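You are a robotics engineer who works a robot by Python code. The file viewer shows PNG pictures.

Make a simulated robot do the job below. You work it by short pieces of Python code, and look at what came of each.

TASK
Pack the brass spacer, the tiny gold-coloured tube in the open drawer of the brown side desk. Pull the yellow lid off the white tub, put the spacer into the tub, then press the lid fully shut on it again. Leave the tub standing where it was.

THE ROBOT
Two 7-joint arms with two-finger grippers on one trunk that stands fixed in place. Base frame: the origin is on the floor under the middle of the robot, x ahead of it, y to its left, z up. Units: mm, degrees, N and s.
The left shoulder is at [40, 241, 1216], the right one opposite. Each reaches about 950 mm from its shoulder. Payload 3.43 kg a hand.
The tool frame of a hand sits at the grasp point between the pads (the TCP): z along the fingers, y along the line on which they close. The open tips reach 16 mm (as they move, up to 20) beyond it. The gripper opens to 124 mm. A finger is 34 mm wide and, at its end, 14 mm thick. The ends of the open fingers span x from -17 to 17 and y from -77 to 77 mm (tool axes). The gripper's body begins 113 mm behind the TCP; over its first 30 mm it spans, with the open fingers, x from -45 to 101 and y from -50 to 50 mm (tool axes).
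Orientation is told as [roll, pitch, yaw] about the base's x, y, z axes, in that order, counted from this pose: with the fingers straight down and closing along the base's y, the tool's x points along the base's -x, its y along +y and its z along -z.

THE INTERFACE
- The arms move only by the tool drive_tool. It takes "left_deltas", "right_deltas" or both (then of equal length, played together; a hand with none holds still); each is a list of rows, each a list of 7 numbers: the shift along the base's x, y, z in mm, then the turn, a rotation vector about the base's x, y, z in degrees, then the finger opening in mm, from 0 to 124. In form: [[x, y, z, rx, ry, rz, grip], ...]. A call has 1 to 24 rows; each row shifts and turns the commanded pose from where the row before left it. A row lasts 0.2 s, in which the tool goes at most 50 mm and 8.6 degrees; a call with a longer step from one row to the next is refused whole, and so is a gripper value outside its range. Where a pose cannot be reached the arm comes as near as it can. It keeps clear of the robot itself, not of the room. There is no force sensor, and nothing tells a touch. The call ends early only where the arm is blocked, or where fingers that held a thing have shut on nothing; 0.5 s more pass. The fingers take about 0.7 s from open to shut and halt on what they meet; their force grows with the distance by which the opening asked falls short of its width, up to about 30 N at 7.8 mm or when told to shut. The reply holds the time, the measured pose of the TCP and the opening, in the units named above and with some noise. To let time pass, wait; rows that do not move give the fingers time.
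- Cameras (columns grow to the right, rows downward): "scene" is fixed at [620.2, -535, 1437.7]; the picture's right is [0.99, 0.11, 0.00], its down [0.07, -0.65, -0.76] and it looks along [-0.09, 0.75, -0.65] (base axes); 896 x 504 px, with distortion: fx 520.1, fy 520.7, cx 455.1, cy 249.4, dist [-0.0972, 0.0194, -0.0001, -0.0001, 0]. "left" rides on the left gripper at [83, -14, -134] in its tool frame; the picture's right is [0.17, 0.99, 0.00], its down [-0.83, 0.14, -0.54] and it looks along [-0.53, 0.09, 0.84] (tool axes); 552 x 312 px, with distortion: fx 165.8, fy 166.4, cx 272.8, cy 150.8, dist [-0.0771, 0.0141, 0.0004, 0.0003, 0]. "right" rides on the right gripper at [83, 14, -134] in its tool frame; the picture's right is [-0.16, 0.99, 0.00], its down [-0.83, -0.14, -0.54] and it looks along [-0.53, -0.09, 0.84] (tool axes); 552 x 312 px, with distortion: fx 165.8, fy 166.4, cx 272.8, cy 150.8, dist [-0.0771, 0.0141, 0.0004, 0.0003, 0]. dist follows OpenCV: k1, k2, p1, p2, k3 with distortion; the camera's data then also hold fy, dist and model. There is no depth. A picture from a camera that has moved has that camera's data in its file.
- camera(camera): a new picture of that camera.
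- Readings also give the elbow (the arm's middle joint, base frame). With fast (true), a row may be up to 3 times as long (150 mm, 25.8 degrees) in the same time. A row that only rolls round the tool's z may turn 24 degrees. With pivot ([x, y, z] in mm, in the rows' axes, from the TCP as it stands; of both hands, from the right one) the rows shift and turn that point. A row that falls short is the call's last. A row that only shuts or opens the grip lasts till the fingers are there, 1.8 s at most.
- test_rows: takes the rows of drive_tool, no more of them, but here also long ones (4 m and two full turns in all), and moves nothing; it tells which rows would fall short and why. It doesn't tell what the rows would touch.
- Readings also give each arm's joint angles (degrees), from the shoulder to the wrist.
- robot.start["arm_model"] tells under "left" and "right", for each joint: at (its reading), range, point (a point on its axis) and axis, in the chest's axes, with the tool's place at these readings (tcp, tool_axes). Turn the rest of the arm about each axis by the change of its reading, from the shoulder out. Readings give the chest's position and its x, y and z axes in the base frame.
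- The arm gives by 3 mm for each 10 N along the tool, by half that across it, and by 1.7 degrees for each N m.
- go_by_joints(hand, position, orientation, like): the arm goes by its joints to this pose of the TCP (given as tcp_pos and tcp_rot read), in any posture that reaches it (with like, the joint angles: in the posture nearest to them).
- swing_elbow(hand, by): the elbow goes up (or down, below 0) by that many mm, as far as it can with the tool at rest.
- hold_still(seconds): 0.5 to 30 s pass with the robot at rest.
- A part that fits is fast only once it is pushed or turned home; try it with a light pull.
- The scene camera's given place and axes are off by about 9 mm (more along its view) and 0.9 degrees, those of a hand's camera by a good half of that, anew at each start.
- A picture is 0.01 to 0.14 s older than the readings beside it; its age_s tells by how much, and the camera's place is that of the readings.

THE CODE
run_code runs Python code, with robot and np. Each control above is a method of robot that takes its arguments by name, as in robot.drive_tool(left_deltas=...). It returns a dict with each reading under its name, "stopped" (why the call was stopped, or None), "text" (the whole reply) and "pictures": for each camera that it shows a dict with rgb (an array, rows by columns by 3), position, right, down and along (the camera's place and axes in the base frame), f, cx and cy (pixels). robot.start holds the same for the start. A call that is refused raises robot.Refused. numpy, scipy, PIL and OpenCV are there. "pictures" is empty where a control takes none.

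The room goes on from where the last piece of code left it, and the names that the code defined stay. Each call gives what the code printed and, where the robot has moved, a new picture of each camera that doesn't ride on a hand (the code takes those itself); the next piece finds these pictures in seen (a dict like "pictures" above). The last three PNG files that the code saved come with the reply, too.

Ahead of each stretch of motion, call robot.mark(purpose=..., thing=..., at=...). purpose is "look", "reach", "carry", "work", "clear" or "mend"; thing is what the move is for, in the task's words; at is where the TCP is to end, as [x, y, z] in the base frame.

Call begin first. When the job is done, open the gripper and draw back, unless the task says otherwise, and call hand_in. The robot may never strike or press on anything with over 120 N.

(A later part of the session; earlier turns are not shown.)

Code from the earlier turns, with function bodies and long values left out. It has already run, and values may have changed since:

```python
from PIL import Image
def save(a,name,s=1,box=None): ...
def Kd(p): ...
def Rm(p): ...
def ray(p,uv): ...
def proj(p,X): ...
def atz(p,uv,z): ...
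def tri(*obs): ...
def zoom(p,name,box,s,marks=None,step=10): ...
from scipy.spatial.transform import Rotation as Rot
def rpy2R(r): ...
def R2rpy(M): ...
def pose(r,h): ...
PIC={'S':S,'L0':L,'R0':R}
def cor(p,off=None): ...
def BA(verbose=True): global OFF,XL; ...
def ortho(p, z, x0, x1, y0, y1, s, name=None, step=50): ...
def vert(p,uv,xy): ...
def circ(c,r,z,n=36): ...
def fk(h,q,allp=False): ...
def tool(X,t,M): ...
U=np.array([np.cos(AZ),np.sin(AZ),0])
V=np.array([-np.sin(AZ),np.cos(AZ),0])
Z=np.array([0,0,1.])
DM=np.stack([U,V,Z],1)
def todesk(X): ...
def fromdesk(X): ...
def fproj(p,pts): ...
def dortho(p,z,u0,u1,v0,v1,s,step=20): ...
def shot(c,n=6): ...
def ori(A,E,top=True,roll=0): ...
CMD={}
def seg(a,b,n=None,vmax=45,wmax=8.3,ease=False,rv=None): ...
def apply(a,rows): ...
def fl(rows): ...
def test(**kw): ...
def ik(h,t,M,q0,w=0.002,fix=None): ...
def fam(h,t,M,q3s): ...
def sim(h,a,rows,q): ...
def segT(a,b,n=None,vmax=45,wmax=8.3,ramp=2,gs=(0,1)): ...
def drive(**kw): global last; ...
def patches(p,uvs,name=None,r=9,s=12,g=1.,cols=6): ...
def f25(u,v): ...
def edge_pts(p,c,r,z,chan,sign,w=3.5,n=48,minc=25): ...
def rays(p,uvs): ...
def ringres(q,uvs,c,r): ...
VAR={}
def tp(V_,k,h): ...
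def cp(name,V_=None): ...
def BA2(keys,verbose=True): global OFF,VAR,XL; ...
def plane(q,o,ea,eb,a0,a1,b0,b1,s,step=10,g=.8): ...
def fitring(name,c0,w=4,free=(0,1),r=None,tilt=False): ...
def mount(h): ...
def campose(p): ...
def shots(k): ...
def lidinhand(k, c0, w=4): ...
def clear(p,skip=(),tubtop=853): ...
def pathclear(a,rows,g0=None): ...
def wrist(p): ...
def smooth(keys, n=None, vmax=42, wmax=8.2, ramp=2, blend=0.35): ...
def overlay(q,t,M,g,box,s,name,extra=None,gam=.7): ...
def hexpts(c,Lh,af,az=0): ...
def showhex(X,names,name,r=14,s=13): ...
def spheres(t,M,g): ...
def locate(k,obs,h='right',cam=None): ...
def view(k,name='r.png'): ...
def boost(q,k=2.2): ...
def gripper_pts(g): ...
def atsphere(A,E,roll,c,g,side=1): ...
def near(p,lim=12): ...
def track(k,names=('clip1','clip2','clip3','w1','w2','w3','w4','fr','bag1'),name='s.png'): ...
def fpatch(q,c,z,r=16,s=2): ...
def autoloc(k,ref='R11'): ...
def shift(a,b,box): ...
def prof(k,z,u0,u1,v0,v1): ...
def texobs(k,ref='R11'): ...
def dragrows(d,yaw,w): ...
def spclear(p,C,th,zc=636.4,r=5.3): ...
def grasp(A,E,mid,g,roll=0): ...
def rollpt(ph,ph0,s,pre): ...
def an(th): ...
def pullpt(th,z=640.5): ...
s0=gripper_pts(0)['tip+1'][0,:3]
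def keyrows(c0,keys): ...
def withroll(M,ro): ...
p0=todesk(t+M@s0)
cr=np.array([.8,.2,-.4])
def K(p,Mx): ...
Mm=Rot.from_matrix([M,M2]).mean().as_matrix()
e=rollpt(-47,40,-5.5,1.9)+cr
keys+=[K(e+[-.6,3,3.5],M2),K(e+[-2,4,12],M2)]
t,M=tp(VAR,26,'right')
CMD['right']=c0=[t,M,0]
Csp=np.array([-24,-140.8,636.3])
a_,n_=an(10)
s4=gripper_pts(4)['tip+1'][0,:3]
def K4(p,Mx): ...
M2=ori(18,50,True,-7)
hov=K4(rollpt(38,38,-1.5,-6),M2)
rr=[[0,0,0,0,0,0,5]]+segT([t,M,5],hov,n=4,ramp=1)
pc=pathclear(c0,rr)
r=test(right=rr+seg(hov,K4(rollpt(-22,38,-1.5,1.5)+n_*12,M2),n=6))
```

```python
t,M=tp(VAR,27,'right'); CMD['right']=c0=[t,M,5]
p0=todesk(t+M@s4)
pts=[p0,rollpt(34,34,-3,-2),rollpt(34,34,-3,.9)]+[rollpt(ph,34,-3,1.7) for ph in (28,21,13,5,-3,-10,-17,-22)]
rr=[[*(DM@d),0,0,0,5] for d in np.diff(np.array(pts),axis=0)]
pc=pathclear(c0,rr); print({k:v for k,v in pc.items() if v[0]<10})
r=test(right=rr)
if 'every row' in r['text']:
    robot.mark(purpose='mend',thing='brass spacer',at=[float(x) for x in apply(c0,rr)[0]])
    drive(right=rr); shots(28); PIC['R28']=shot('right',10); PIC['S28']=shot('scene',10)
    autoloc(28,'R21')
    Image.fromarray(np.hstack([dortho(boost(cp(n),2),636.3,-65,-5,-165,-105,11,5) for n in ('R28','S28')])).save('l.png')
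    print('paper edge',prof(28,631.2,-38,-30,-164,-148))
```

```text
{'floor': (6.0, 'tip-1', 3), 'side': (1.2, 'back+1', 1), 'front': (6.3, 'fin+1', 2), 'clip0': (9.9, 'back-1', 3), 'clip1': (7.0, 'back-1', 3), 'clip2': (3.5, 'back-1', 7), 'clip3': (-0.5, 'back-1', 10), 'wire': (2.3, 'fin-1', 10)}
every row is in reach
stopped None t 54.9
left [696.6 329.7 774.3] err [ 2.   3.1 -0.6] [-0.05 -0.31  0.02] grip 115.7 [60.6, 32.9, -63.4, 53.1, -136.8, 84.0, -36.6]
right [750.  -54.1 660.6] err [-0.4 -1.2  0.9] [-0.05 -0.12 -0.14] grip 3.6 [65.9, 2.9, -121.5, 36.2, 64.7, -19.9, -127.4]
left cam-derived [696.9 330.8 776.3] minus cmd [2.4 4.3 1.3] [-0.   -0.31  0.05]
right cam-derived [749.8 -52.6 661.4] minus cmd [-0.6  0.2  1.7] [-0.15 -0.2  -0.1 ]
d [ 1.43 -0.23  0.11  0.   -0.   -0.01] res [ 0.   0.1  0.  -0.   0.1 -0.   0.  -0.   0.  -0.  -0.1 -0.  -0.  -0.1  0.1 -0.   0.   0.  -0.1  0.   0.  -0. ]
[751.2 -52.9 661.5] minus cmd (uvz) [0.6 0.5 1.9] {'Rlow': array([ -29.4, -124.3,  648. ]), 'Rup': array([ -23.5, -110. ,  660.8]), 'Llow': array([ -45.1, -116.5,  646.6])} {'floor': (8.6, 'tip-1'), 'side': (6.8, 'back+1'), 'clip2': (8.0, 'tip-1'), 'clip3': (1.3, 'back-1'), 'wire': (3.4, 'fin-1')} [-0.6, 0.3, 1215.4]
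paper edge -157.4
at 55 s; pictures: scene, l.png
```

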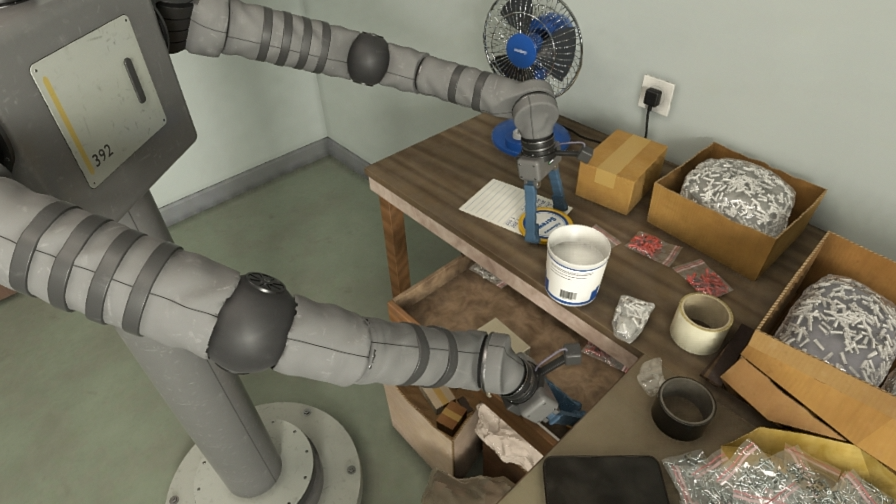

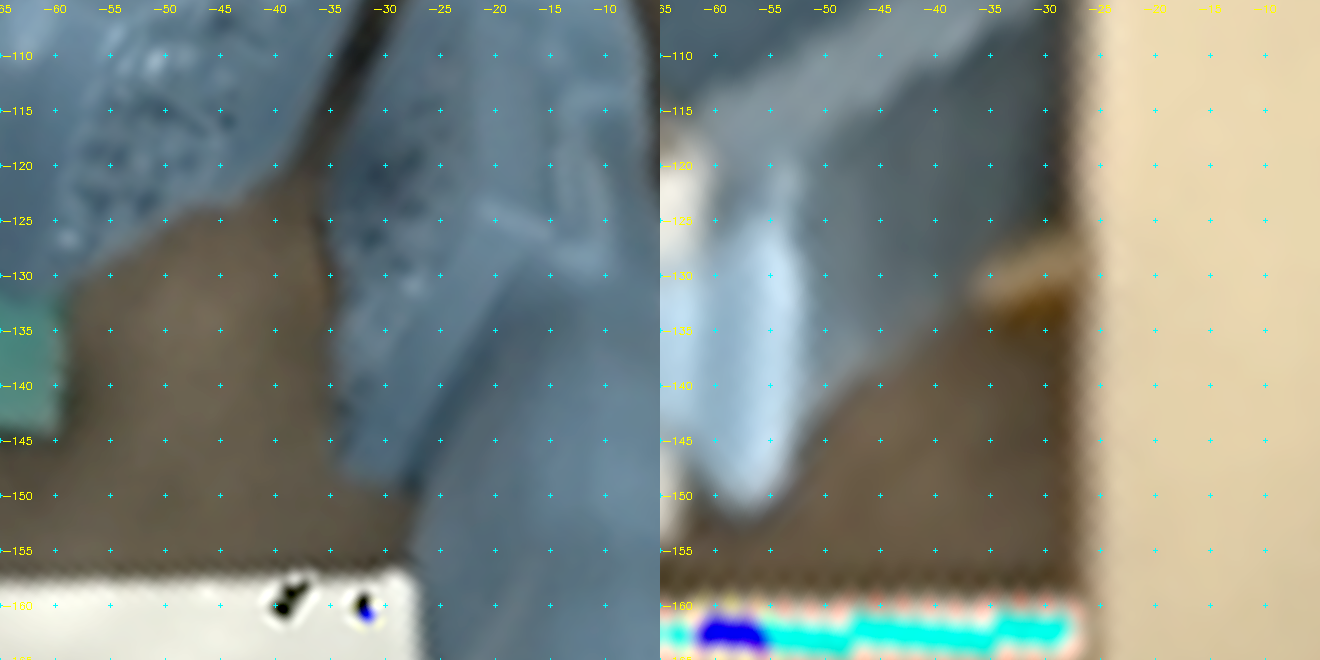

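```python
t,M=tp(VAR,28,'right'); c0=[CMD['right'][0]+U*.5+V*.4,CMD['right'][1],5]; CMD['right']=c0; M=c0[1]
Csp=np.array([-26.1,-128.9,636.3]); a_,n_=an(10)
p0=todesk(c0[0]+M@s4); Mb=withroll(M,5)
e=rollpt(-18,34,-2,1.7)
keys=[K4(p0+[0,.6,2.5],M),K4(p0+[0,.6,7],M),K4(rollpt(34,34,-2,-6),M),K4(rollpt(34,34,-2,-2),M),K4(rollpt(34,34,-2,.9),M)]
keys+=[K4(rollpt(ph,34,-2,1.7),M) for ph in (28,21,13,5,-3,-11,-18)]+[K4(e+[0,.5,2.5],M),K4(e+[0,.5,9],M)]
rr=keyrows(c0,keys)
pc=pathclear(c0,[r[:6]+[3.8] for r in rr],3.8); print({k:v for k,v in pc.items() if v[0]<10},max(wrist(k) for k in keys))
r=test(right=rr)
if 'every row' in r['text'] and min(v[0] for v in pc.values())>-.5:
    robot.mark(purpose='mend',thing='brass spacer',at=[float(x) for x in apply(c0,rr)[0]])
    drive(right=rr); shots(29); PIC['R29']=shot('right',10); PIC['S29']=shot('scene',10)
    autoloc(29,'R21')
    Image.fromarray(np.hstack([dortho(boost(cp(n),2),636.3,-65,-5,-160,-95,11,5) for n in ('R29','S29')])).save('l.png')
    print('paper edge',prof(29,631.2,-38,-30,-164,-148))
```

```text
{'floor': (6.2, 'tip-1', 6), 'side': (4.3, 'back+1', 3), 'clip1': (8.0, 'back-1', 5), 'clip2': (4.0, 'back-1', 6), 'clip3': (0.6, 'back-1', 1), 'wire': (0.9, 'fin-1', 12)} 691.9459403125943
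every row is in reach
stopped None t 58.3
left [696.8 329.7 774.1] err [ 2.2  3.1 -0.8] [-0.05 -0.31  0.02] grip 115.7 [60.6, 33.0, -63.4, 53.2, -136.8, 84.0, -36.6]
right [755.3 -45.6 667.2] err [-1.5 -1.6 -1.8] [-0.03  0.   -0.18] grip 3.8 [65.1, 2.1, -117.5, 34.3, 67.2, -21.7, -132.6]
left cam-derived [697.  330.9 776.1] minus cmd [2.4 4.3 1.2] [-0.01 -0.29  0.06]
right cam-derived [755.6 -43.1 667.5] minus cmd [-1.2  0.9 -1.5] [-0.01 -0.01 -0.24]
d [ 0.23 -1.27 -0.6  -0.   -0.    0.01] res [ 0.3  0.2 -0.  -0.1  0.1 -0.  -0.  -0.   0.  -0.  -0.   0.  -0.   0.1  0.   0.1 -0.   0.1 -0.2 -0.   0.  -0.2]
[755.8 -44.4 666.9] minus cmd (uvz) [-0.5 -1.  -2.1] {'Rlow': array([ -31.3, -114.9,  653.3]), 'Rup': array([ -25.4, -100.6,  666.1]), 'Llow': array([ -47.2, -106.9,  651.9])} {'side': (8.6, 'back+1'), 'clip3': (6.1, 'tip-1'), 'wire': (4.6, 'fin-1')} [-0.3, 0.3, 1215.4]
paper edge -157.4
at 58 s; pictures: scene, l.png
```

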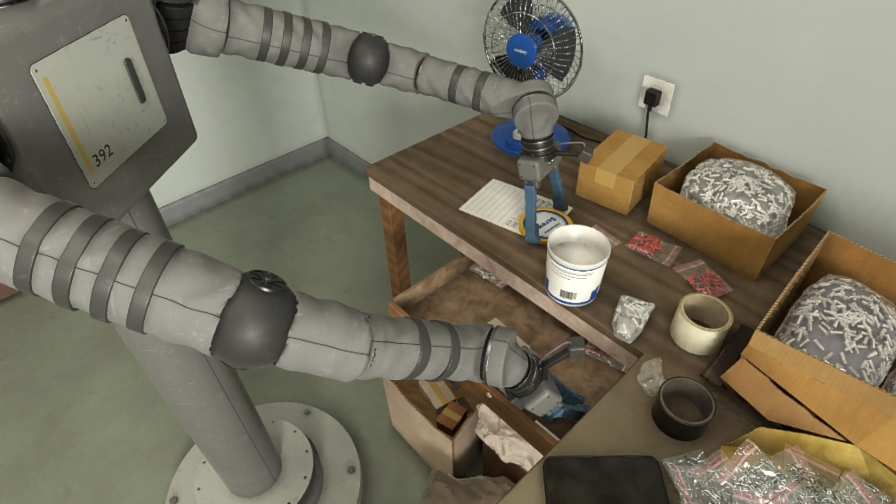

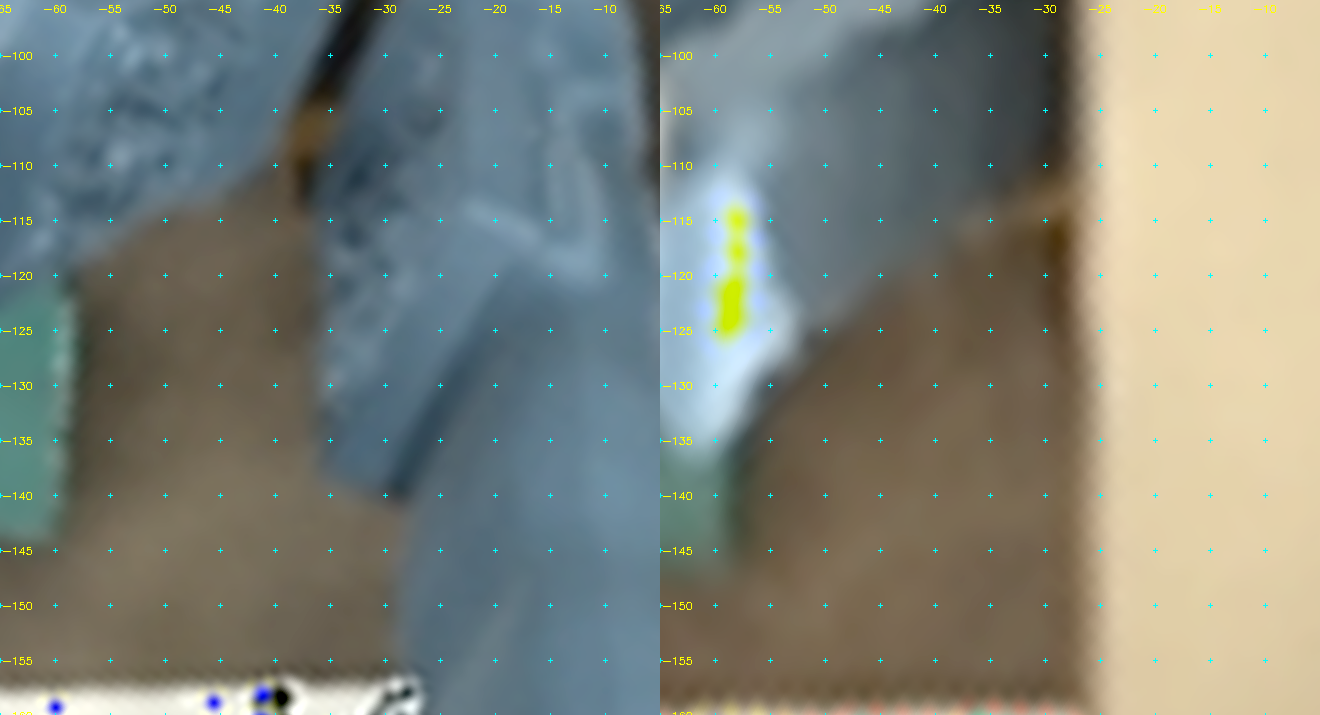

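```python
t,M=tp(VAR,29,'right'); CMD['right']=c0=[t,M,4]
for A,E in [(-4,37),(-6,37),(-7,37),(-8,37),(-6,34),(-7,39)]:
    p=grasp(A,E,[-36,-110+1.6,639],15); print(A,E,wrist(p).round(1),near(grasp(A,E,[-36,-110,639],15)))
hov=grasp(-6,37,[-41,-116,655],20)
k1=[t+Z*6,M,4]
rr=seg(c0,k1,n=1)+segT(k1,hov,n=6,ramp=1,gs=(.5,.51))
for r in rr: r[6]=5 if r[6]<10 else 20
pc=pathclear(c0,rr); print({k:v for k,v in pc.items() if v[0]<10})
r=test(right=rr+seg(hov,grasp(-6,37,[-36,-110,639],15),n=3))
if 'every row' in r['text'] and min(v[0] for v in pc.values())>1:
    robot.mark(purpose='reach',thing='brass spacer',at=[float(x) for x in hov[0]])
    drive(right=rr); shots(30); PIC['R30']=shot('right',10); PIC['S30']=shot('scene',10)
    autoloc(30,'R11')
    Image.fromarray(np.hstack([dortho(boost(cp(n),1.8),636.3,-65,-5,-145,-80,11,5) for n in ('R30','S30')])).save('l.png')
```

```text
-4 37 697.6 {'floor': (1.0, 'tip-1'), 'side': (1.8, 'back+1'), 'clip3': (6.6, 'fin-1'), 'wire': (-3.6, 'fin-1')}
-6 37 700.2 {'floor': (1.0, 'tip-1'), 'side': (2.1, 'back+1'), 'clip3': (7.2, 'fin-1'), 'wire': (-2.5, 'fin-1')}
-7 37 701.5 {'floor': (1.0, 'tip-1'), 'side': (2.3, 'back+1'), 'clip3': (7.5, 'fin-1'), 'wire': (-2.2, 'fin-1')}
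-8 37 703.0 {'floor': (1.0, 'tip-1'), 'side': (2.4, 'back+1'), 'clip3': (7.8, 'fin-1'), 'wire': (-2.1, 'fin-1')}
-6 34 700.8 {'floor': (1.0, 'tip-1'), 'side': (2.8, 'back+1'), 'front': (7.4, 'body'), 'clip3': (6.5, 'fin-1'), 'wire': (-3.3, 'fin-1')}
-7 39 701.6 {'floor': (1.0, 'tip-1'), 'side': (1.8, 'back+1'), 'clip3': (7.9, 'fin-1'), 'wire': (-1.6, 'fin-1')}
{'side': (3.5, 'back+1', 5), 'clip3': (7.1, 'tip-1', 1), 'wire': (3.0, 'fin-1', 5)}
every row is in reach
stopped None t 60.3
left [696.8 329.6 774.2] err [ 2.2  3.  -0.7] [-0.05 -0.31  0.02] grip 115.7 [60.6, 33.0, -63.4, 53.2, -136.8, 84.0, -36.6]
right [746.  -49.8 672.3] err [-1.  -1.6  2. ] [-0.06  0.01 -0.08] grip 19.8 [56.3, -0.4, -102.3, 38.4, 19.7, -50.2, -66.1]
left cam-derived [697.1 330.8 776.2] minus cmd [2.5 4.3 1.3] [-0.01 -0.3   0.05]
right cam-derived [747.  -48.1 673.9] minus cmd [0.  0.2 3.6] [-0.19 -0.01 -0.12]
d [-0.79 -0.3  -1.93 -0.02  0.01  0.04] res [ 0.1  0.1  0.   0.1  0.1 -0.   0.   0.1 -0.2  0.2  0.2  0.1 -0.  -0.2]
[746.2 -48.4 671.9] minus cmd (uvz) [-0.5 -0.6  1.6] {'Rlow': array([ -32. , -130.7,  656.7]), 'Rup': array([ -22.1, -123.9,  672.7]), 'Llow': array([ -51. , -102.6,  656.6])} {'side': (6.4, 'back+1'), 'clip3': (9.9, 'tip-1'), 'wire': (5.1, 'fin-1')} [-0.3, 0.2, 1215.4]
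at 60 s; pictures: scene, l.png
```

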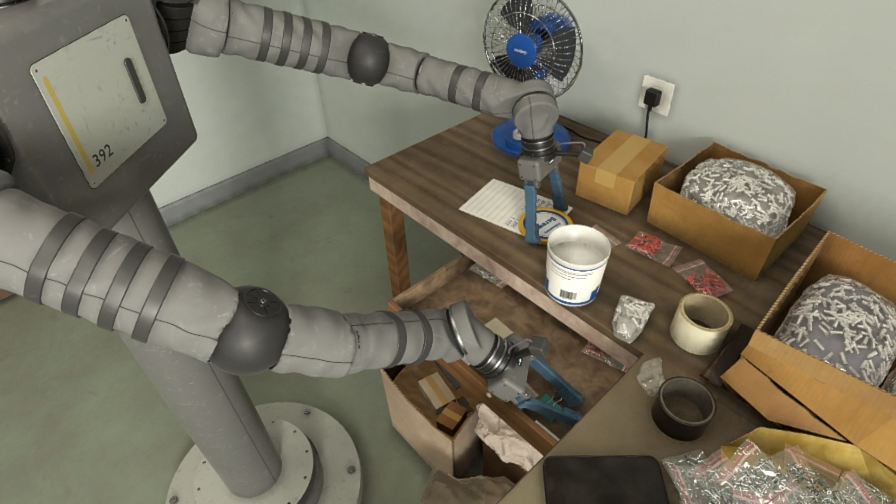

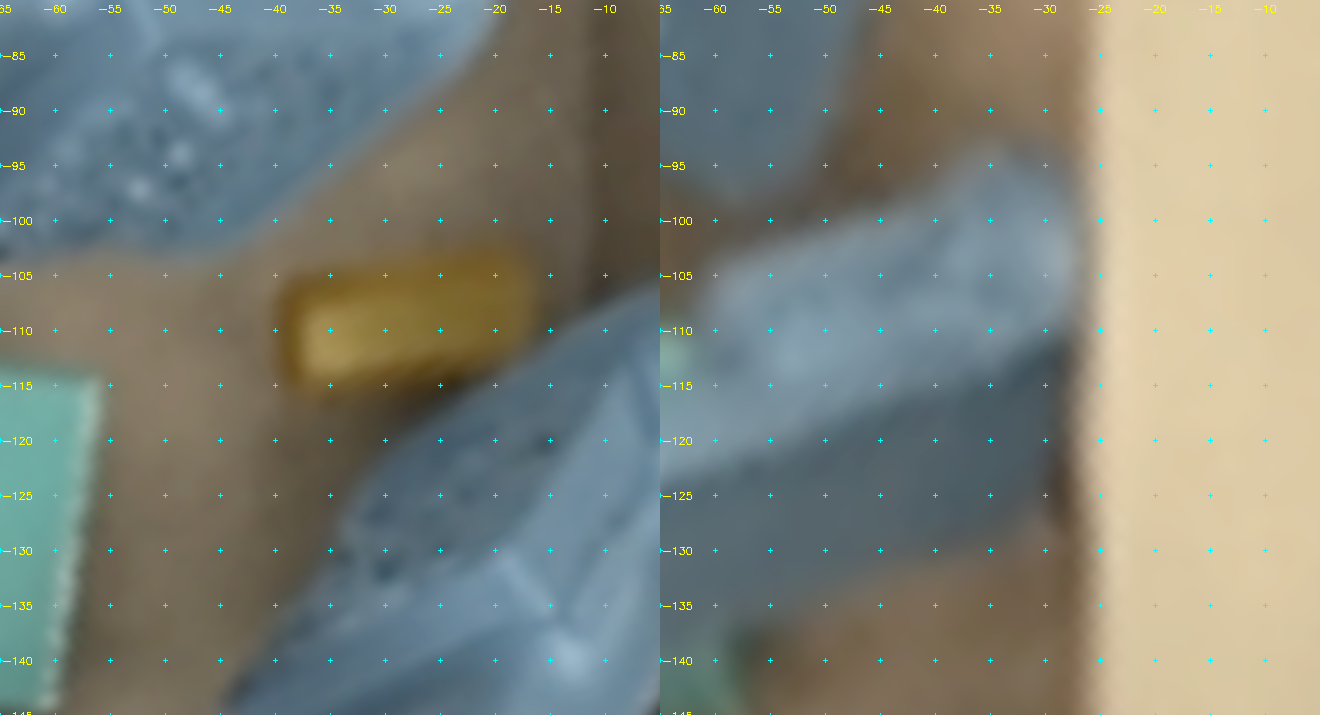

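```python
t,M=tp(VAR,30,'right'); CMD['right']=c0=[t,M,20]
Csp=np.array([-28.7,-109,636.3])
gS=grasp(-5.5,36.5,[-34.8,-110.2,639.4],16); print(wrist(gS),near(gS),spclear(gS,Csp[:2],9.5,r=5.6),spclear([gS[0],gS[1],11],Csp[:2],9.5,r=5.6))
p1=[gS[0]+Z*4.5-U*1.2,gS[1],16]
rr=segT(c0,p1,n=5,ramp=2,gs=(0,.01))
pc=pathclear(c0,rr); print({k:v for k,v in pc.items() if v[0]<10},[spclear(apply(c0,rr[:i+1]),Csp[:2],9.5,r=5.6) for i in range(len(rr))])
r=test(right=rr+seg(p1,gS,n=1))
if 'every row' in r['text']:
    robot.mark(purpose='reach',thing='brass spacer',at=[float(x) for x in gS[0]])
    drive(right=rr); shots(31); PIC['R31']=shot('right',10)
    t,M=autoloc(31,'R30'); print(spclear([t,M,last['right_grip_width']],Csp[:2],9.5,r=5.6))
    Image.fromarray(np.hstack([dortho(boost(cp(n),1.8),636.3,-65,-5,-145,-80,11,5) for n in ('R30','R31')])).save('l.png')
```

```text
698.3660425785614 {'floor': (1.4, 'tip+1'), 'side': (0.7, 'back+1'), 'clip3': (7.3, 'fin-1'), 'wire': (-2.7, 'fin-1')} {'tip-1': (1.5, -12.6), 'tip+1': (1.4, 0.7)} {'tip-1': (-0.8, -11.9), 'tip+1': (-0.5, -1.3)}
{'floor': (5.9, 'tip+1', 5), 'side': (1.9, 'back+1', 5), 'clip3': (8.8, 'tip-1', 2), 'wire': (-0.9, 'fin-1', 5)} [{}, {}, {'tip-1': (5.6, -16.0)}, {'tip-1': (4.1, -14.5), 'tip+1': (4.2, -1.8)}, {'tip-1': (3.6, -13.8), 'tip+1': (2.9, -1.0)}]
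every row is in reach
stopped None t 61.7
left [696.8 329.6 774.2] err [ 2.2  3.  -0.7] [-0.05 -0.31  0.02] grip 115.7 [60.6, 33.0, -63.4, 53.2, -136.8, 84.0, -36.6]
right [753.4 -47.8 658.7] err [-1.3 -0.7 -0.2] [ 0.07  0.09 -0.02] grip 16.1 [54.8, -5.4, -103.9, 26.8, 17.2, -42.0, -67.4]
left cam-derived [697.1 330.8 776.1] minus cmd [2.5 4.3 1.2] [-0.   -0.3   0.06]
right cam-derived [754.8 -45.7 659.7] minus cmd [0.1 1.4 0.8] [-0.09  0.07  0.  ]
d [ 0.06 -1.72 -0.94 -0.02  0.   -0.05] res [ 0.1 -0.   0.1 -0.   0.   0.   0.  -0.1  0.1 -0.1  0.   0.1  0.   0.2 -0.2 -0.1]
[754.9 -47.4 658.7] minus cmd (uvz) [ 0.4 -0.1 -0.2] {'Rlow': array([ -27.1, -122.8,  643.7]), 'Rup': array([ -17.3, -116. ,  659.8]), 'Llow': array([-44.2, -98. , 643.7])} {'floor': (5.7, 'tip-1'), 'side': (1.5, 'back+1'), 'clip3': (9.6, 'fin-1'), 'wire': (-1.1, 'fin-1')} [-0.3, 0.2, 1215.4]
{'tip-1': (3.3, -13.4), 'tip+1': (3.1, -0.7)}
at 62 s; pictures: scene, l.png
```

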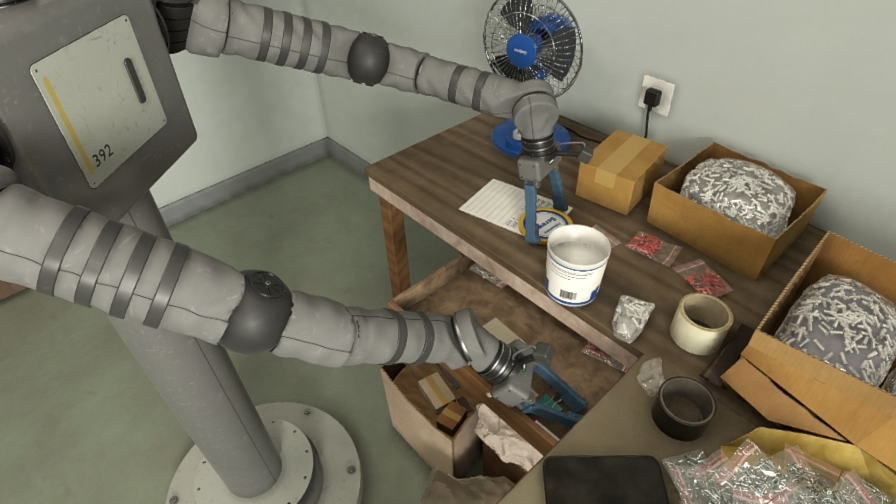

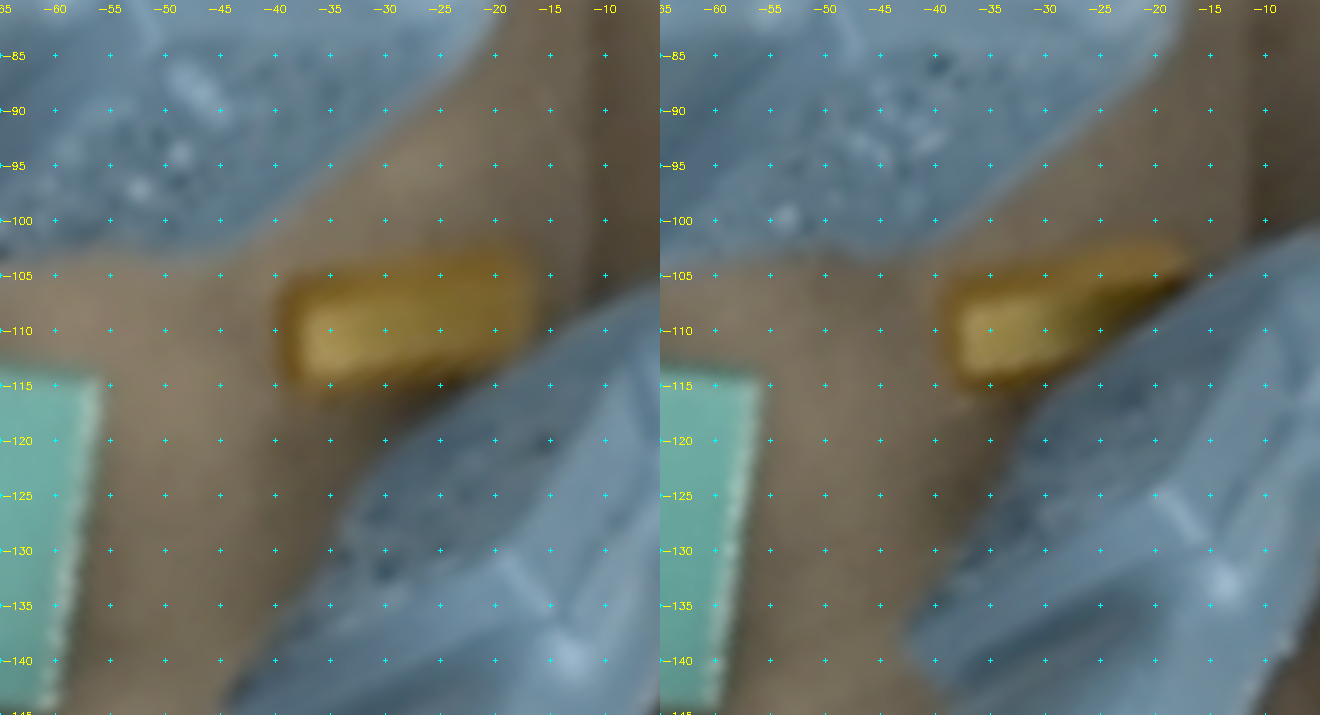

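```python
CMD['right']=[t,M,16]
d=U*.9+V*.8-Z*4.5
robot.mark(purpose='reach',thing='brass spacer',at=[float(x) for x in t+d])
drive(right=[[*(d*.6),0,0,0,16],[*(d*.4),0,0,0,16],[0,0,0,0,0,0,16],[0,0,0,0,0,0,4.5]]); shots(32); PIC['R32']=shot('right',10)
t,M=autoloc(32,'R31')
Image.fromarray(np.hstack([dortho(boost(cp(n),1.8),636.3,-65,-5,-145,-80,11,5) for n in ('R31','R32')])).save('l.png')
print('paper edge',prof(32,631.2,-38,-30,-164,-148))
```

```text
stopped None t 63.4
left [696.7 329.5 774.2] err [ 2.1  2.9 -0.7] [-0.05 -0.31  0.02] grip 115.7 [60.6, 33.0, -63.4, 53.2, -136.8, 84.0, -36.6]
right [755.5 -48.3 655.9] err [-0.6 -0.9  1.7] [ 0.11 -0.07 -0.16] grip 9.5 [54.2, -7.1, -104.2, 23.1, 16.8, -39.8, -67.9]
left cam-derived [696.9 330.7 776.2] minus cmd [2.4 4.2 1.3] [ 0.   -0.31  0.05]
right cam-derived [756.1 -46.3 655.4] minus cmd [-0.   1.1  1.2] [ 0.12 -0.13 -0.01]
d [-0.23 -0.96 -0.36 -0.01  0.   -0.01] res [ 0.1  0.   0.1  0.   0.   0.  -0.   0.  -0.  -0.   0.1 -0.1 -0.   0.1]
[755.8 -47.2 655.1] minus cmd (uvz) [-0.3 -0.1  0.8] {'Rlow': array([ -28.8, -119.6,  640.5]), 'Rup': array([ -19. , -112.9,  656.6]), 'Llow': array([ -42.1, -100.2,  640.5])} {'floor': (2.5, 'tip+1'), 'side': (3.2, 'back+1'), 'clip3': (6.6, 'fin-1'), 'wire': (-2.2, 'fin-1')} [-0.5, 0.2, 1215.4]
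paper edge -157.4
at 63 s; pictures: scene, l.png
```

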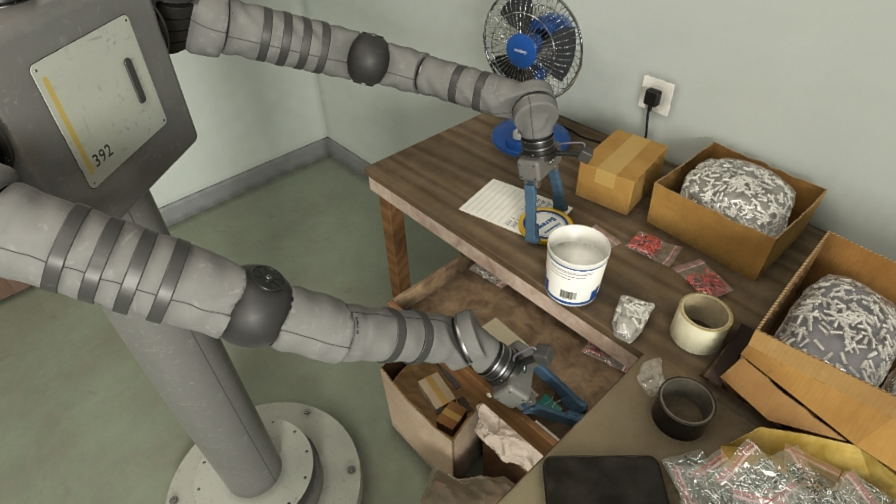

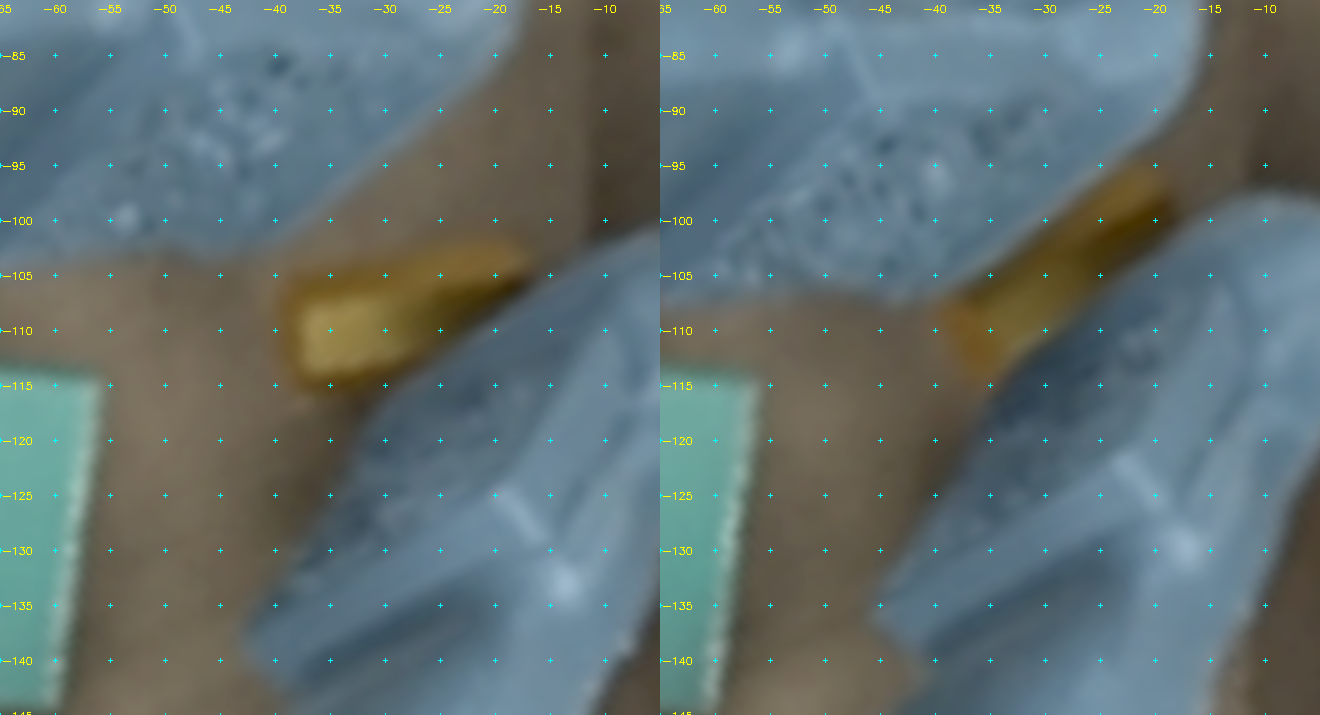

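```python
d=Z*16-U*4-V*2
robot.mark(purpose='carry',thing='brass spacer',at=[float(x) for x in CMD['right'][0]+d])
drive(right=[[*(d*x),0,0,0,4.5] for x in (.12,.25,.38,.25)]); shots(33); PIC['R33']=shot('right',10); PIC['S33']=shot('scene',10)
t,M=autoloc(33,'R31')
a=np.hstack([PIC[n]['rgb'][105:175,245:310] for n in ('R32','R33')]); zoom((255*(a/255.)**.65).astype('u1'),'r.png',(0,0,130,70),10)
zoom((255*(PIC['S33']['rgb']/255.)**.65).astype('u1'),'s.png',(540,380,610,440),11)
```

```text
stopped None t 64.8
left [696.8 329.6 774.1] err [ 2.2  3.  -0.8] [-0.05 -0.31  0.02] grip 115.7 [60.6, 33.0, -63.4, 53.1, -136.8, 84.0, -36.6]
right [751.3 -46.5 669.5] err [-0.5 -0.2 -0.7] [ 0.11 -0.07 -0.06] grip 3.9 [55.8, -2.1, -102.5, 34.5, 18.2, -47.1, -66.6]
left cam-derived [697.1 330.8 776.1] minus cmd [2.5 4.3 1.2] [-0.   -0.29  0.05]
right cam-derived [751.6 -45.9 669.6] minus cmd [-0.1  0.5 -0.6] [ 0.08 -0.12 -0.  ]
d [-0.12  0.   -0.46 -0.01  0.01 -0.02] res [ 0.   0.   0.  -0.1  0.  -0.   0.1 -0.  -0.   0.1  0.  -0.  -0.2  0.1]
[751.5 -45.9 669.2] minus cmd (uvz) [-0.5  0.2 -1.1] {'Rlow': array([ -35.1, -119.4,  655. ]), 'Rup': array([ -25.3, -112.6,  671.1]), 'Llow': array([ -45.2, -104.6,  655. ])} {'side': (9.3, 'back+1'), 'clip3': (10.3, 'tip-1'), 'wire': (6.9, 'fin-1')} [-0.3, 0.2, 1215.4]
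at 65 s; pictures: scene, r.png, s.png
```

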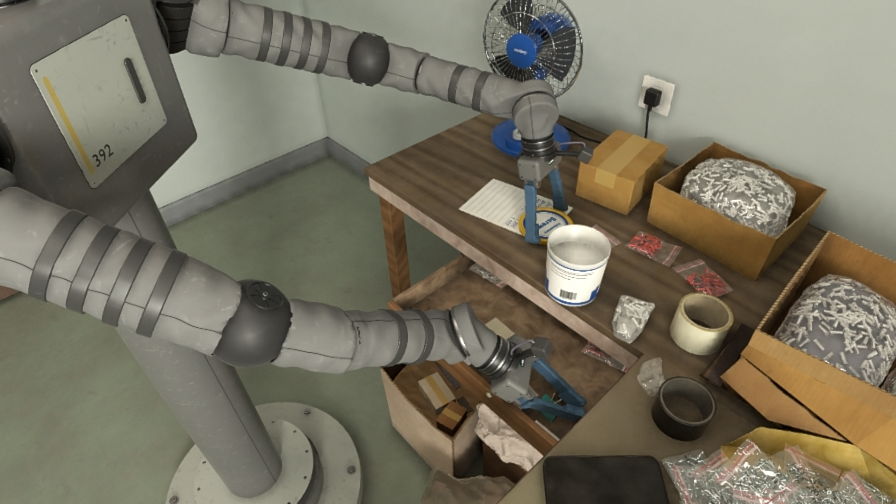

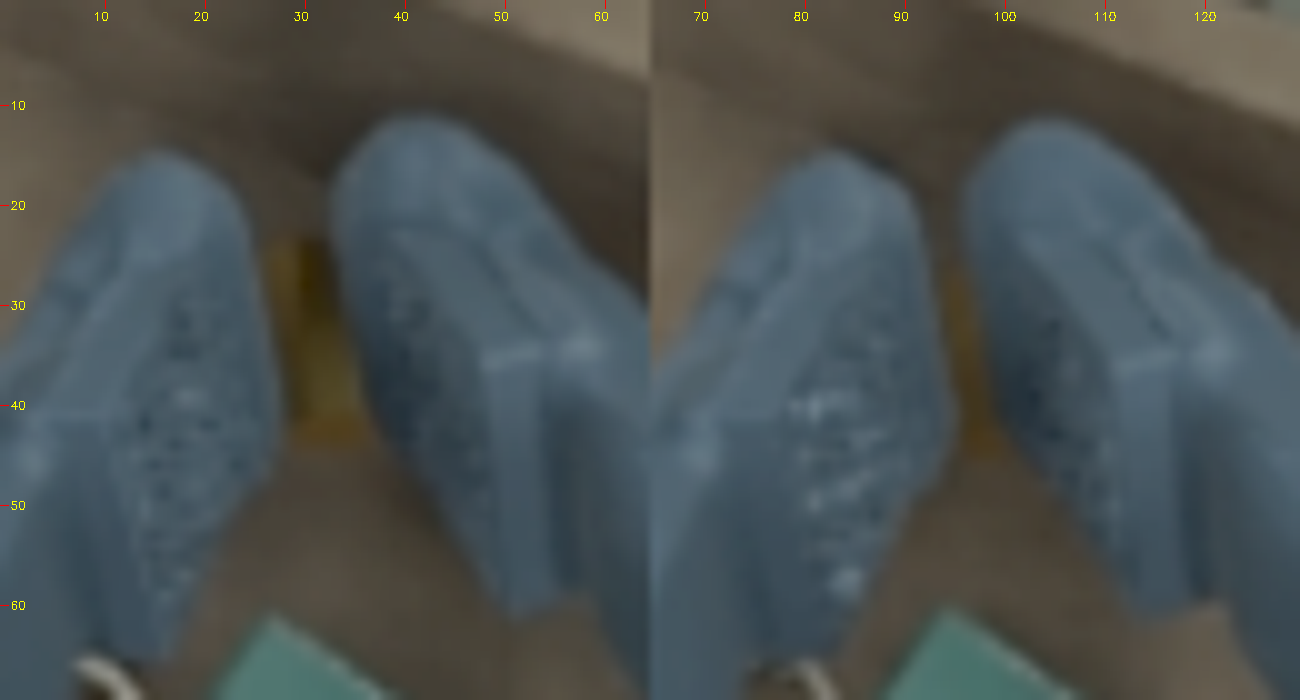

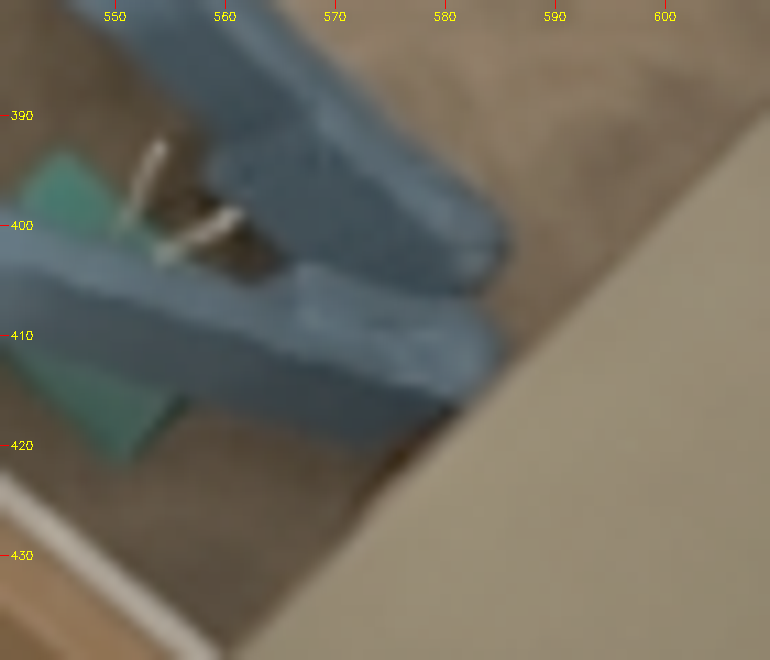

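```python
t,M=tp(VAR,33,'right'); CMD['right']=[t,M,16]
d=U*2+V*1-Z*6
robot.mark(purpose='mend',thing='brass spacer',at=[float(x) for x in t+d])
drive(right=[[0,0,0,0,0,0,16],[*(d*.5),0,0,0,16],[*(d*.5),0,0,0,16]]); shots(34); PIC['R34']=shot('right',14)
t,M=autoloc(34,'R31')
Image.fromarray(np.hstack([dortho(boost(cp(n),1.8),636.5,-60,-5,-135,-80,12,5) for n in ('R32','R34')])).save('l.png')
```

```text
stopped None t 66.1
left [696.8 329.6 774.2] err [ 2.2  3.  -0.7] [-0.05 -0.31  0.02] grip 115.7 [60.6, 33.0, -63.4, 53.2, -136.8, 84.0, -36.6]
right [752.9 -46.2 664.3] err [-0.8  0.2  1.1] [ 0.04  0.04 -0.14] grip 16.0 [55.2, -3.9, -102.9, 30.4, 17.5, -44.4, -67.2]
left cam-derived [697.1 330.8 776.1] minus cmd [2.5 4.3 1.2] [ 0.   -0.29  0.06]
right cam-derived [753.8 -45.4 664.2] minus cmd [0.1 1.  1.1] [0.03 0.09 0.1 ]
d [-0.1  -0.72 -0.54 -0.01  0.01 -0.04] res [ 0.1  0.1  0.  -0.   0.1 -0.1 -0.  -0.   0.   0.1  0.1 -0.2 -0.   0.1 -0.1  0.1]
[753.7 -46.2 663.7] minus cmd (uvz) [-0.2  0.2  0.5] {'Rlow': array([ -28.9, -122.5,  648.7]), 'Rup': array([ -19.1, -115.8,  664.7]), 'Llow': array([-45.9, -97.8, 648.6])} {'floor': (10.6, 'tip-1'), 'side': (3.3, 'back+1'), 'wire': (2.3, 'fin-1')} [-0.3, 0.2, 1215.4]
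at 66 s; pictures: scene, l.png
```

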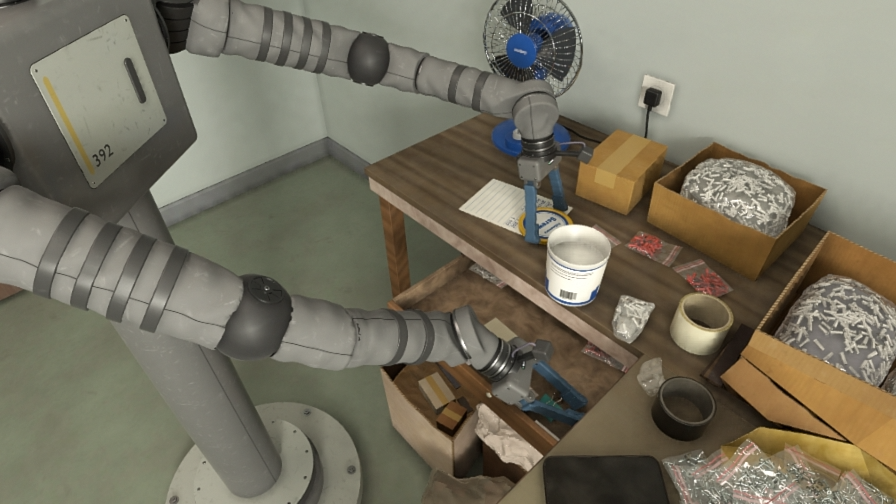

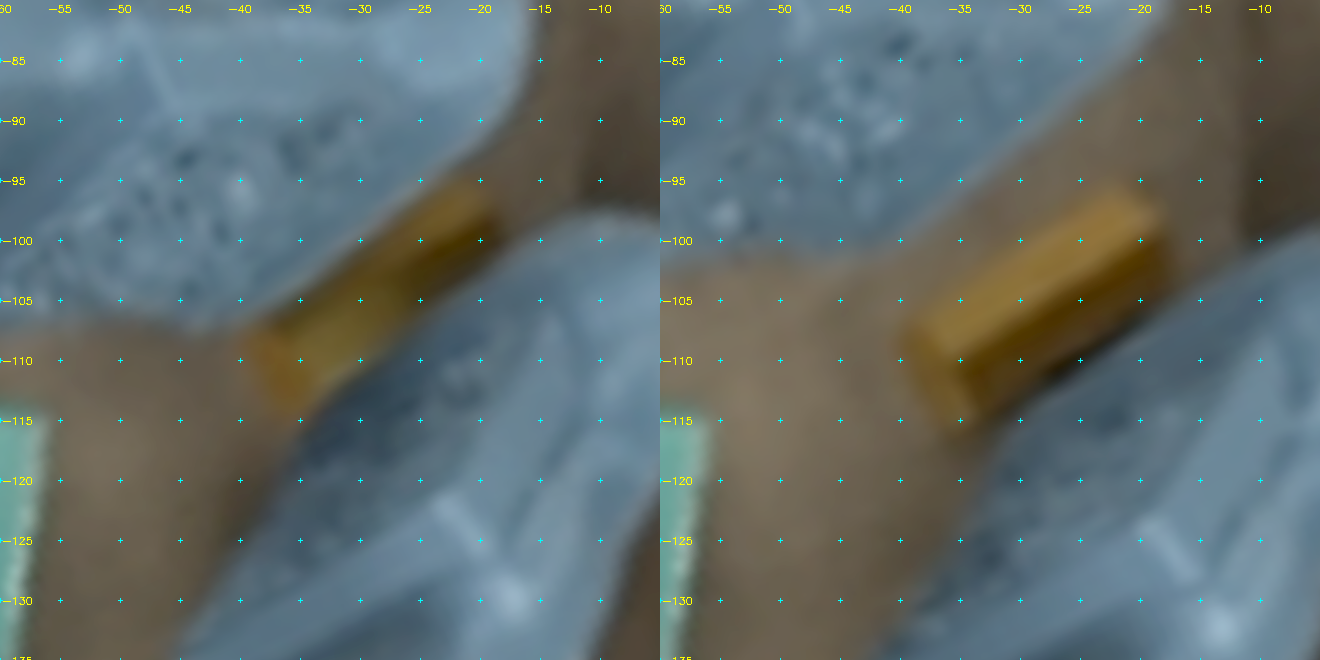

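```python
CMD['right']=c0=[t,M,13]
Csp=np.array([-28.1,-105.8,636.5]); a_,n_=an(32)
mid=Csp+a_*-6.8; mid[2]=637.2
s13=gripper_pts(13)['tip+1'][0,:3]*[1,0,1]
gS=[fromdesk(mid)-M@s13,M,13]; print(mid,wrist(gS),near(gS),spclear(gS,Csp[:2],32,r=5.5))
d=gS[0]-t; dh=d*[1,1,0]; dz=d*[0,0,1]
rr=[[*(dh*a+dz*b),0,0,0,13] for a,b in [(.6,.2),(.4,.3),(0,.27),(0,.15),(0,.08)]]
r=test(right=rr)
if 'every row' in r['text']:
    robot.mark(purpose='reach',thing='brass spacer',at=[float(x) for x in gS[0]])
    drive(right=rr); shots(35); PIC['R35']=shot('right',10)
    t,M=autoloc(35,'R31')
    Image.fromarray(np.hstack([dortho(boost(cp(n),1.8),636.5,-60,-5,-135,-80,12,5) for n in ('R34','R35')])).save('l.png')
```

```text
[ -33.86672705 -109.403451    637.2       ] 700.9087045922212 {'floor': (-0.8, 'tip-1'), 'side': (0.6, 'back+1'), 'front': (10.6, 'body'), 'clip3': (6.2, 'fin-1'), 'wire': (-3.6, 'fin-1')} {'tip-1': (1.0, -7.4), 'tip+1': (1.0, -6.2)}
every row is in reach
stopped None t 67.6
left [696.7 329.6 774.3] err [ 2.1  3.  -0.6] [-0.05 -0.31  0.02] grip 115.7 [60.6, 33.0, -63.4, 53.2, -136.8, 84.0, -36.6]
right [755.1 -48.7 653.1] err [-2.  -0.8  1.1] [ 0.02 -0.06  0.  ] grip 12.8 [53.7, -8.3, -104.1, 20.2, 16.1, -37.8, -68.7]
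left cam-derived [696.9 330.7 776.3] minus cmd [2.4 4.2 1.4] [ 0.   -0.31  0.05]
right cam-derived [756.2 -47.8 653.4] minus cmd [-0.9  0.   1.3] [-0.01 -0.15  0.02]
d [ 0.46 -0.26 -0.33 -0.    0.01 -0.01] res [ 0.  -0.  -0.  -0.  -0.  -0.  -0.1  0.   0.1  0.1  0.1  0.   0.1  0.  -0.  -0.1]
[756.7 -48.1 653. ] minus cmd (uvz) [-0.2 -0.4  1. ] {'Rlow': array([ -26.4, -120.9,  638.2]), 'Rup': array([ -16.7, -114.1,  654.3]), 'Llow': array([-41.6, -98.8, 638.2])} {'floor': (0.2, 'tip-1'), 'side': (0.8, 'back+1'), 'front': (11.4, 'body'), 'clip3': (6.2, 'fin-1'), 'wire': (-3.3, 'fin-1')} [-0.5, 0.2, 1215.4]
at 68 s; pictures: scene, l.png
```

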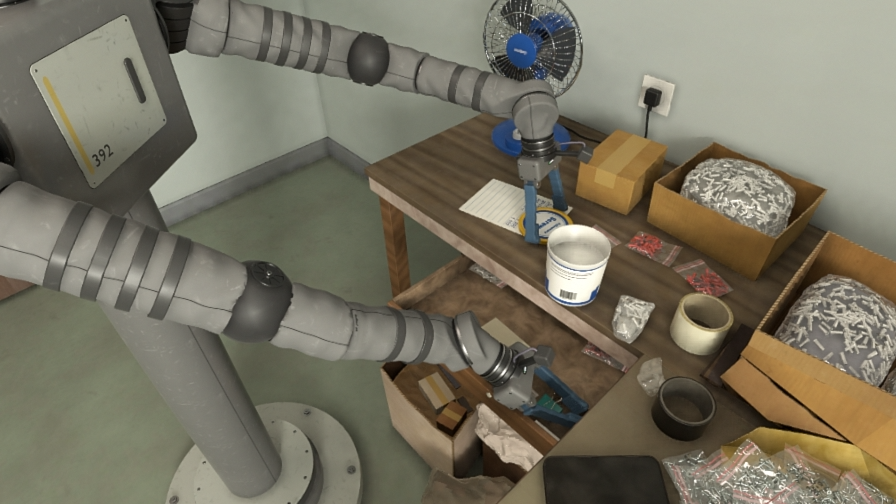

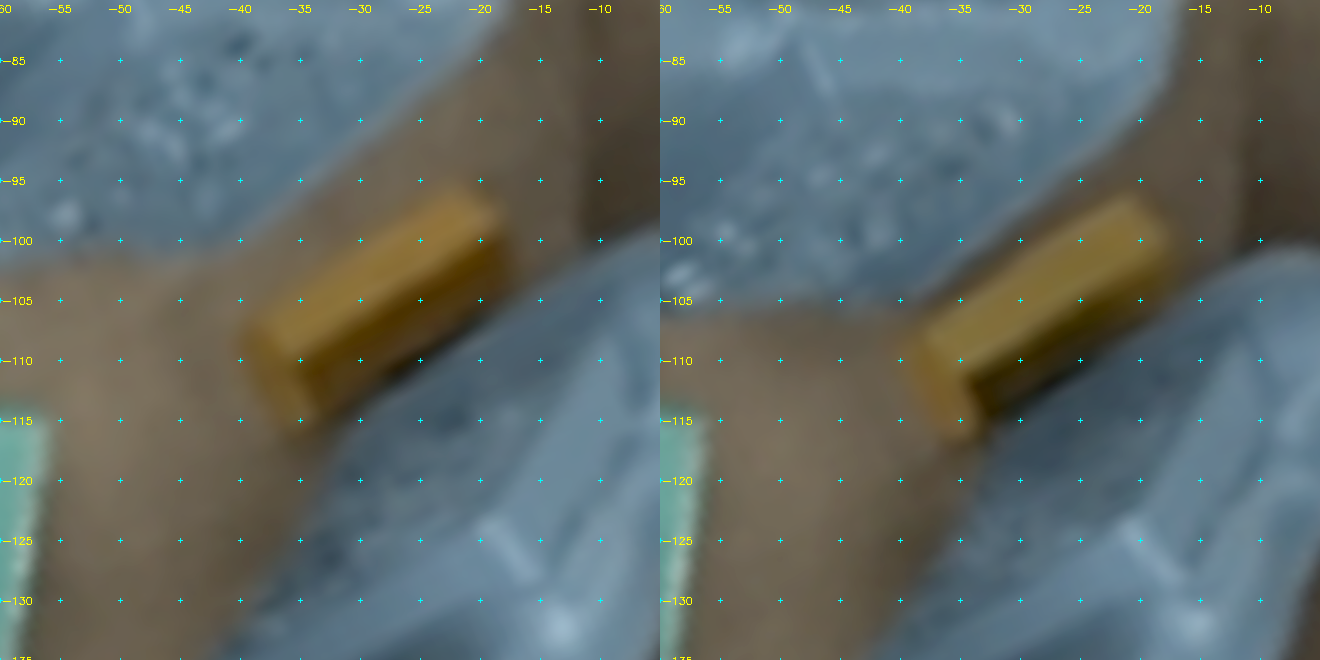

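```python
robot.mark(purpose='reach',thing='brass spacer',at=[float(x) for x in CMD['right'][0]])
drive(right=[[0,0,0,0,0,0,4.5]]); shots(36); PIC['R36']=shot('right',10)
t,M=autoloc(36,'R31')
Image.fromarray(np.hstack([dortho(boost(cp(n),1.8),636.5,-60,-5,-135,-80,12,5) for n in ('R35','R36')])).save('l.png')
lidinhand(36,np.array([697.5,331.2,760.8]),6)
```

```text
stopped None t 68.6
left [696.6 329.7 774.2] err [ 2.   3.1 -0.7] [-0.05 -0.31  0.02] grip 115.7 [60.6, 33.0, -63.4, 53.2, -136.8, 84.0, -36.6]
right [755.8 -49.9 653.4] err [-1.3 -2.   1.4] [ 0.02 -0.06  0.  ] grip 10.7 [53.7, -8.1, -104.1, 20.7, 15.9, -38.1, -68.4]
left cam-derived [696.9 330.9 776.2] minus cmd [2.4 4.4 1.3] [-0.   -0.31  0.06]
right cam-derived [755.5 -48.9 654.4] minus cmd [-1.6 -1.   2.4] [-0.02 -0.22  0.16]
d [ 0.57  1.13 -1.42 -0.01  0.02 -0.07] res [ 0.1 -0.   0.  -0.   0.  -0.  -0.1 -0.1  0.3  0.1  0.1  0.  -0.2  0.  -0.3  0. ]
[756.1 -47.7 653. ] minus cmd (uvz) [-0.9 -0.6  1. ] {'Rlow': array([ -27.9, -120.2,  638.4]), 'Rup': array([ -18.1, -113.5,  654.5]), 'Llow': array([-41.9, -99.9, 638.3])} {'floor': (0.3, 'tip-1'), 'side': (2.2, 'back+1'), 'front': (11.3, 'body'), 'clip3': (5.3, 'fin-1'), 'wire': (-3.2, 'fin-1')} [-0.5, 0.2, 1215.4]
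L36 centre [697.2 331.5 761. ] tilt [-0.4 -0.1] in hand [-3.3 -0.6 14.9] n 48 0.05
at 69 s; pictures: scene, l.png
```

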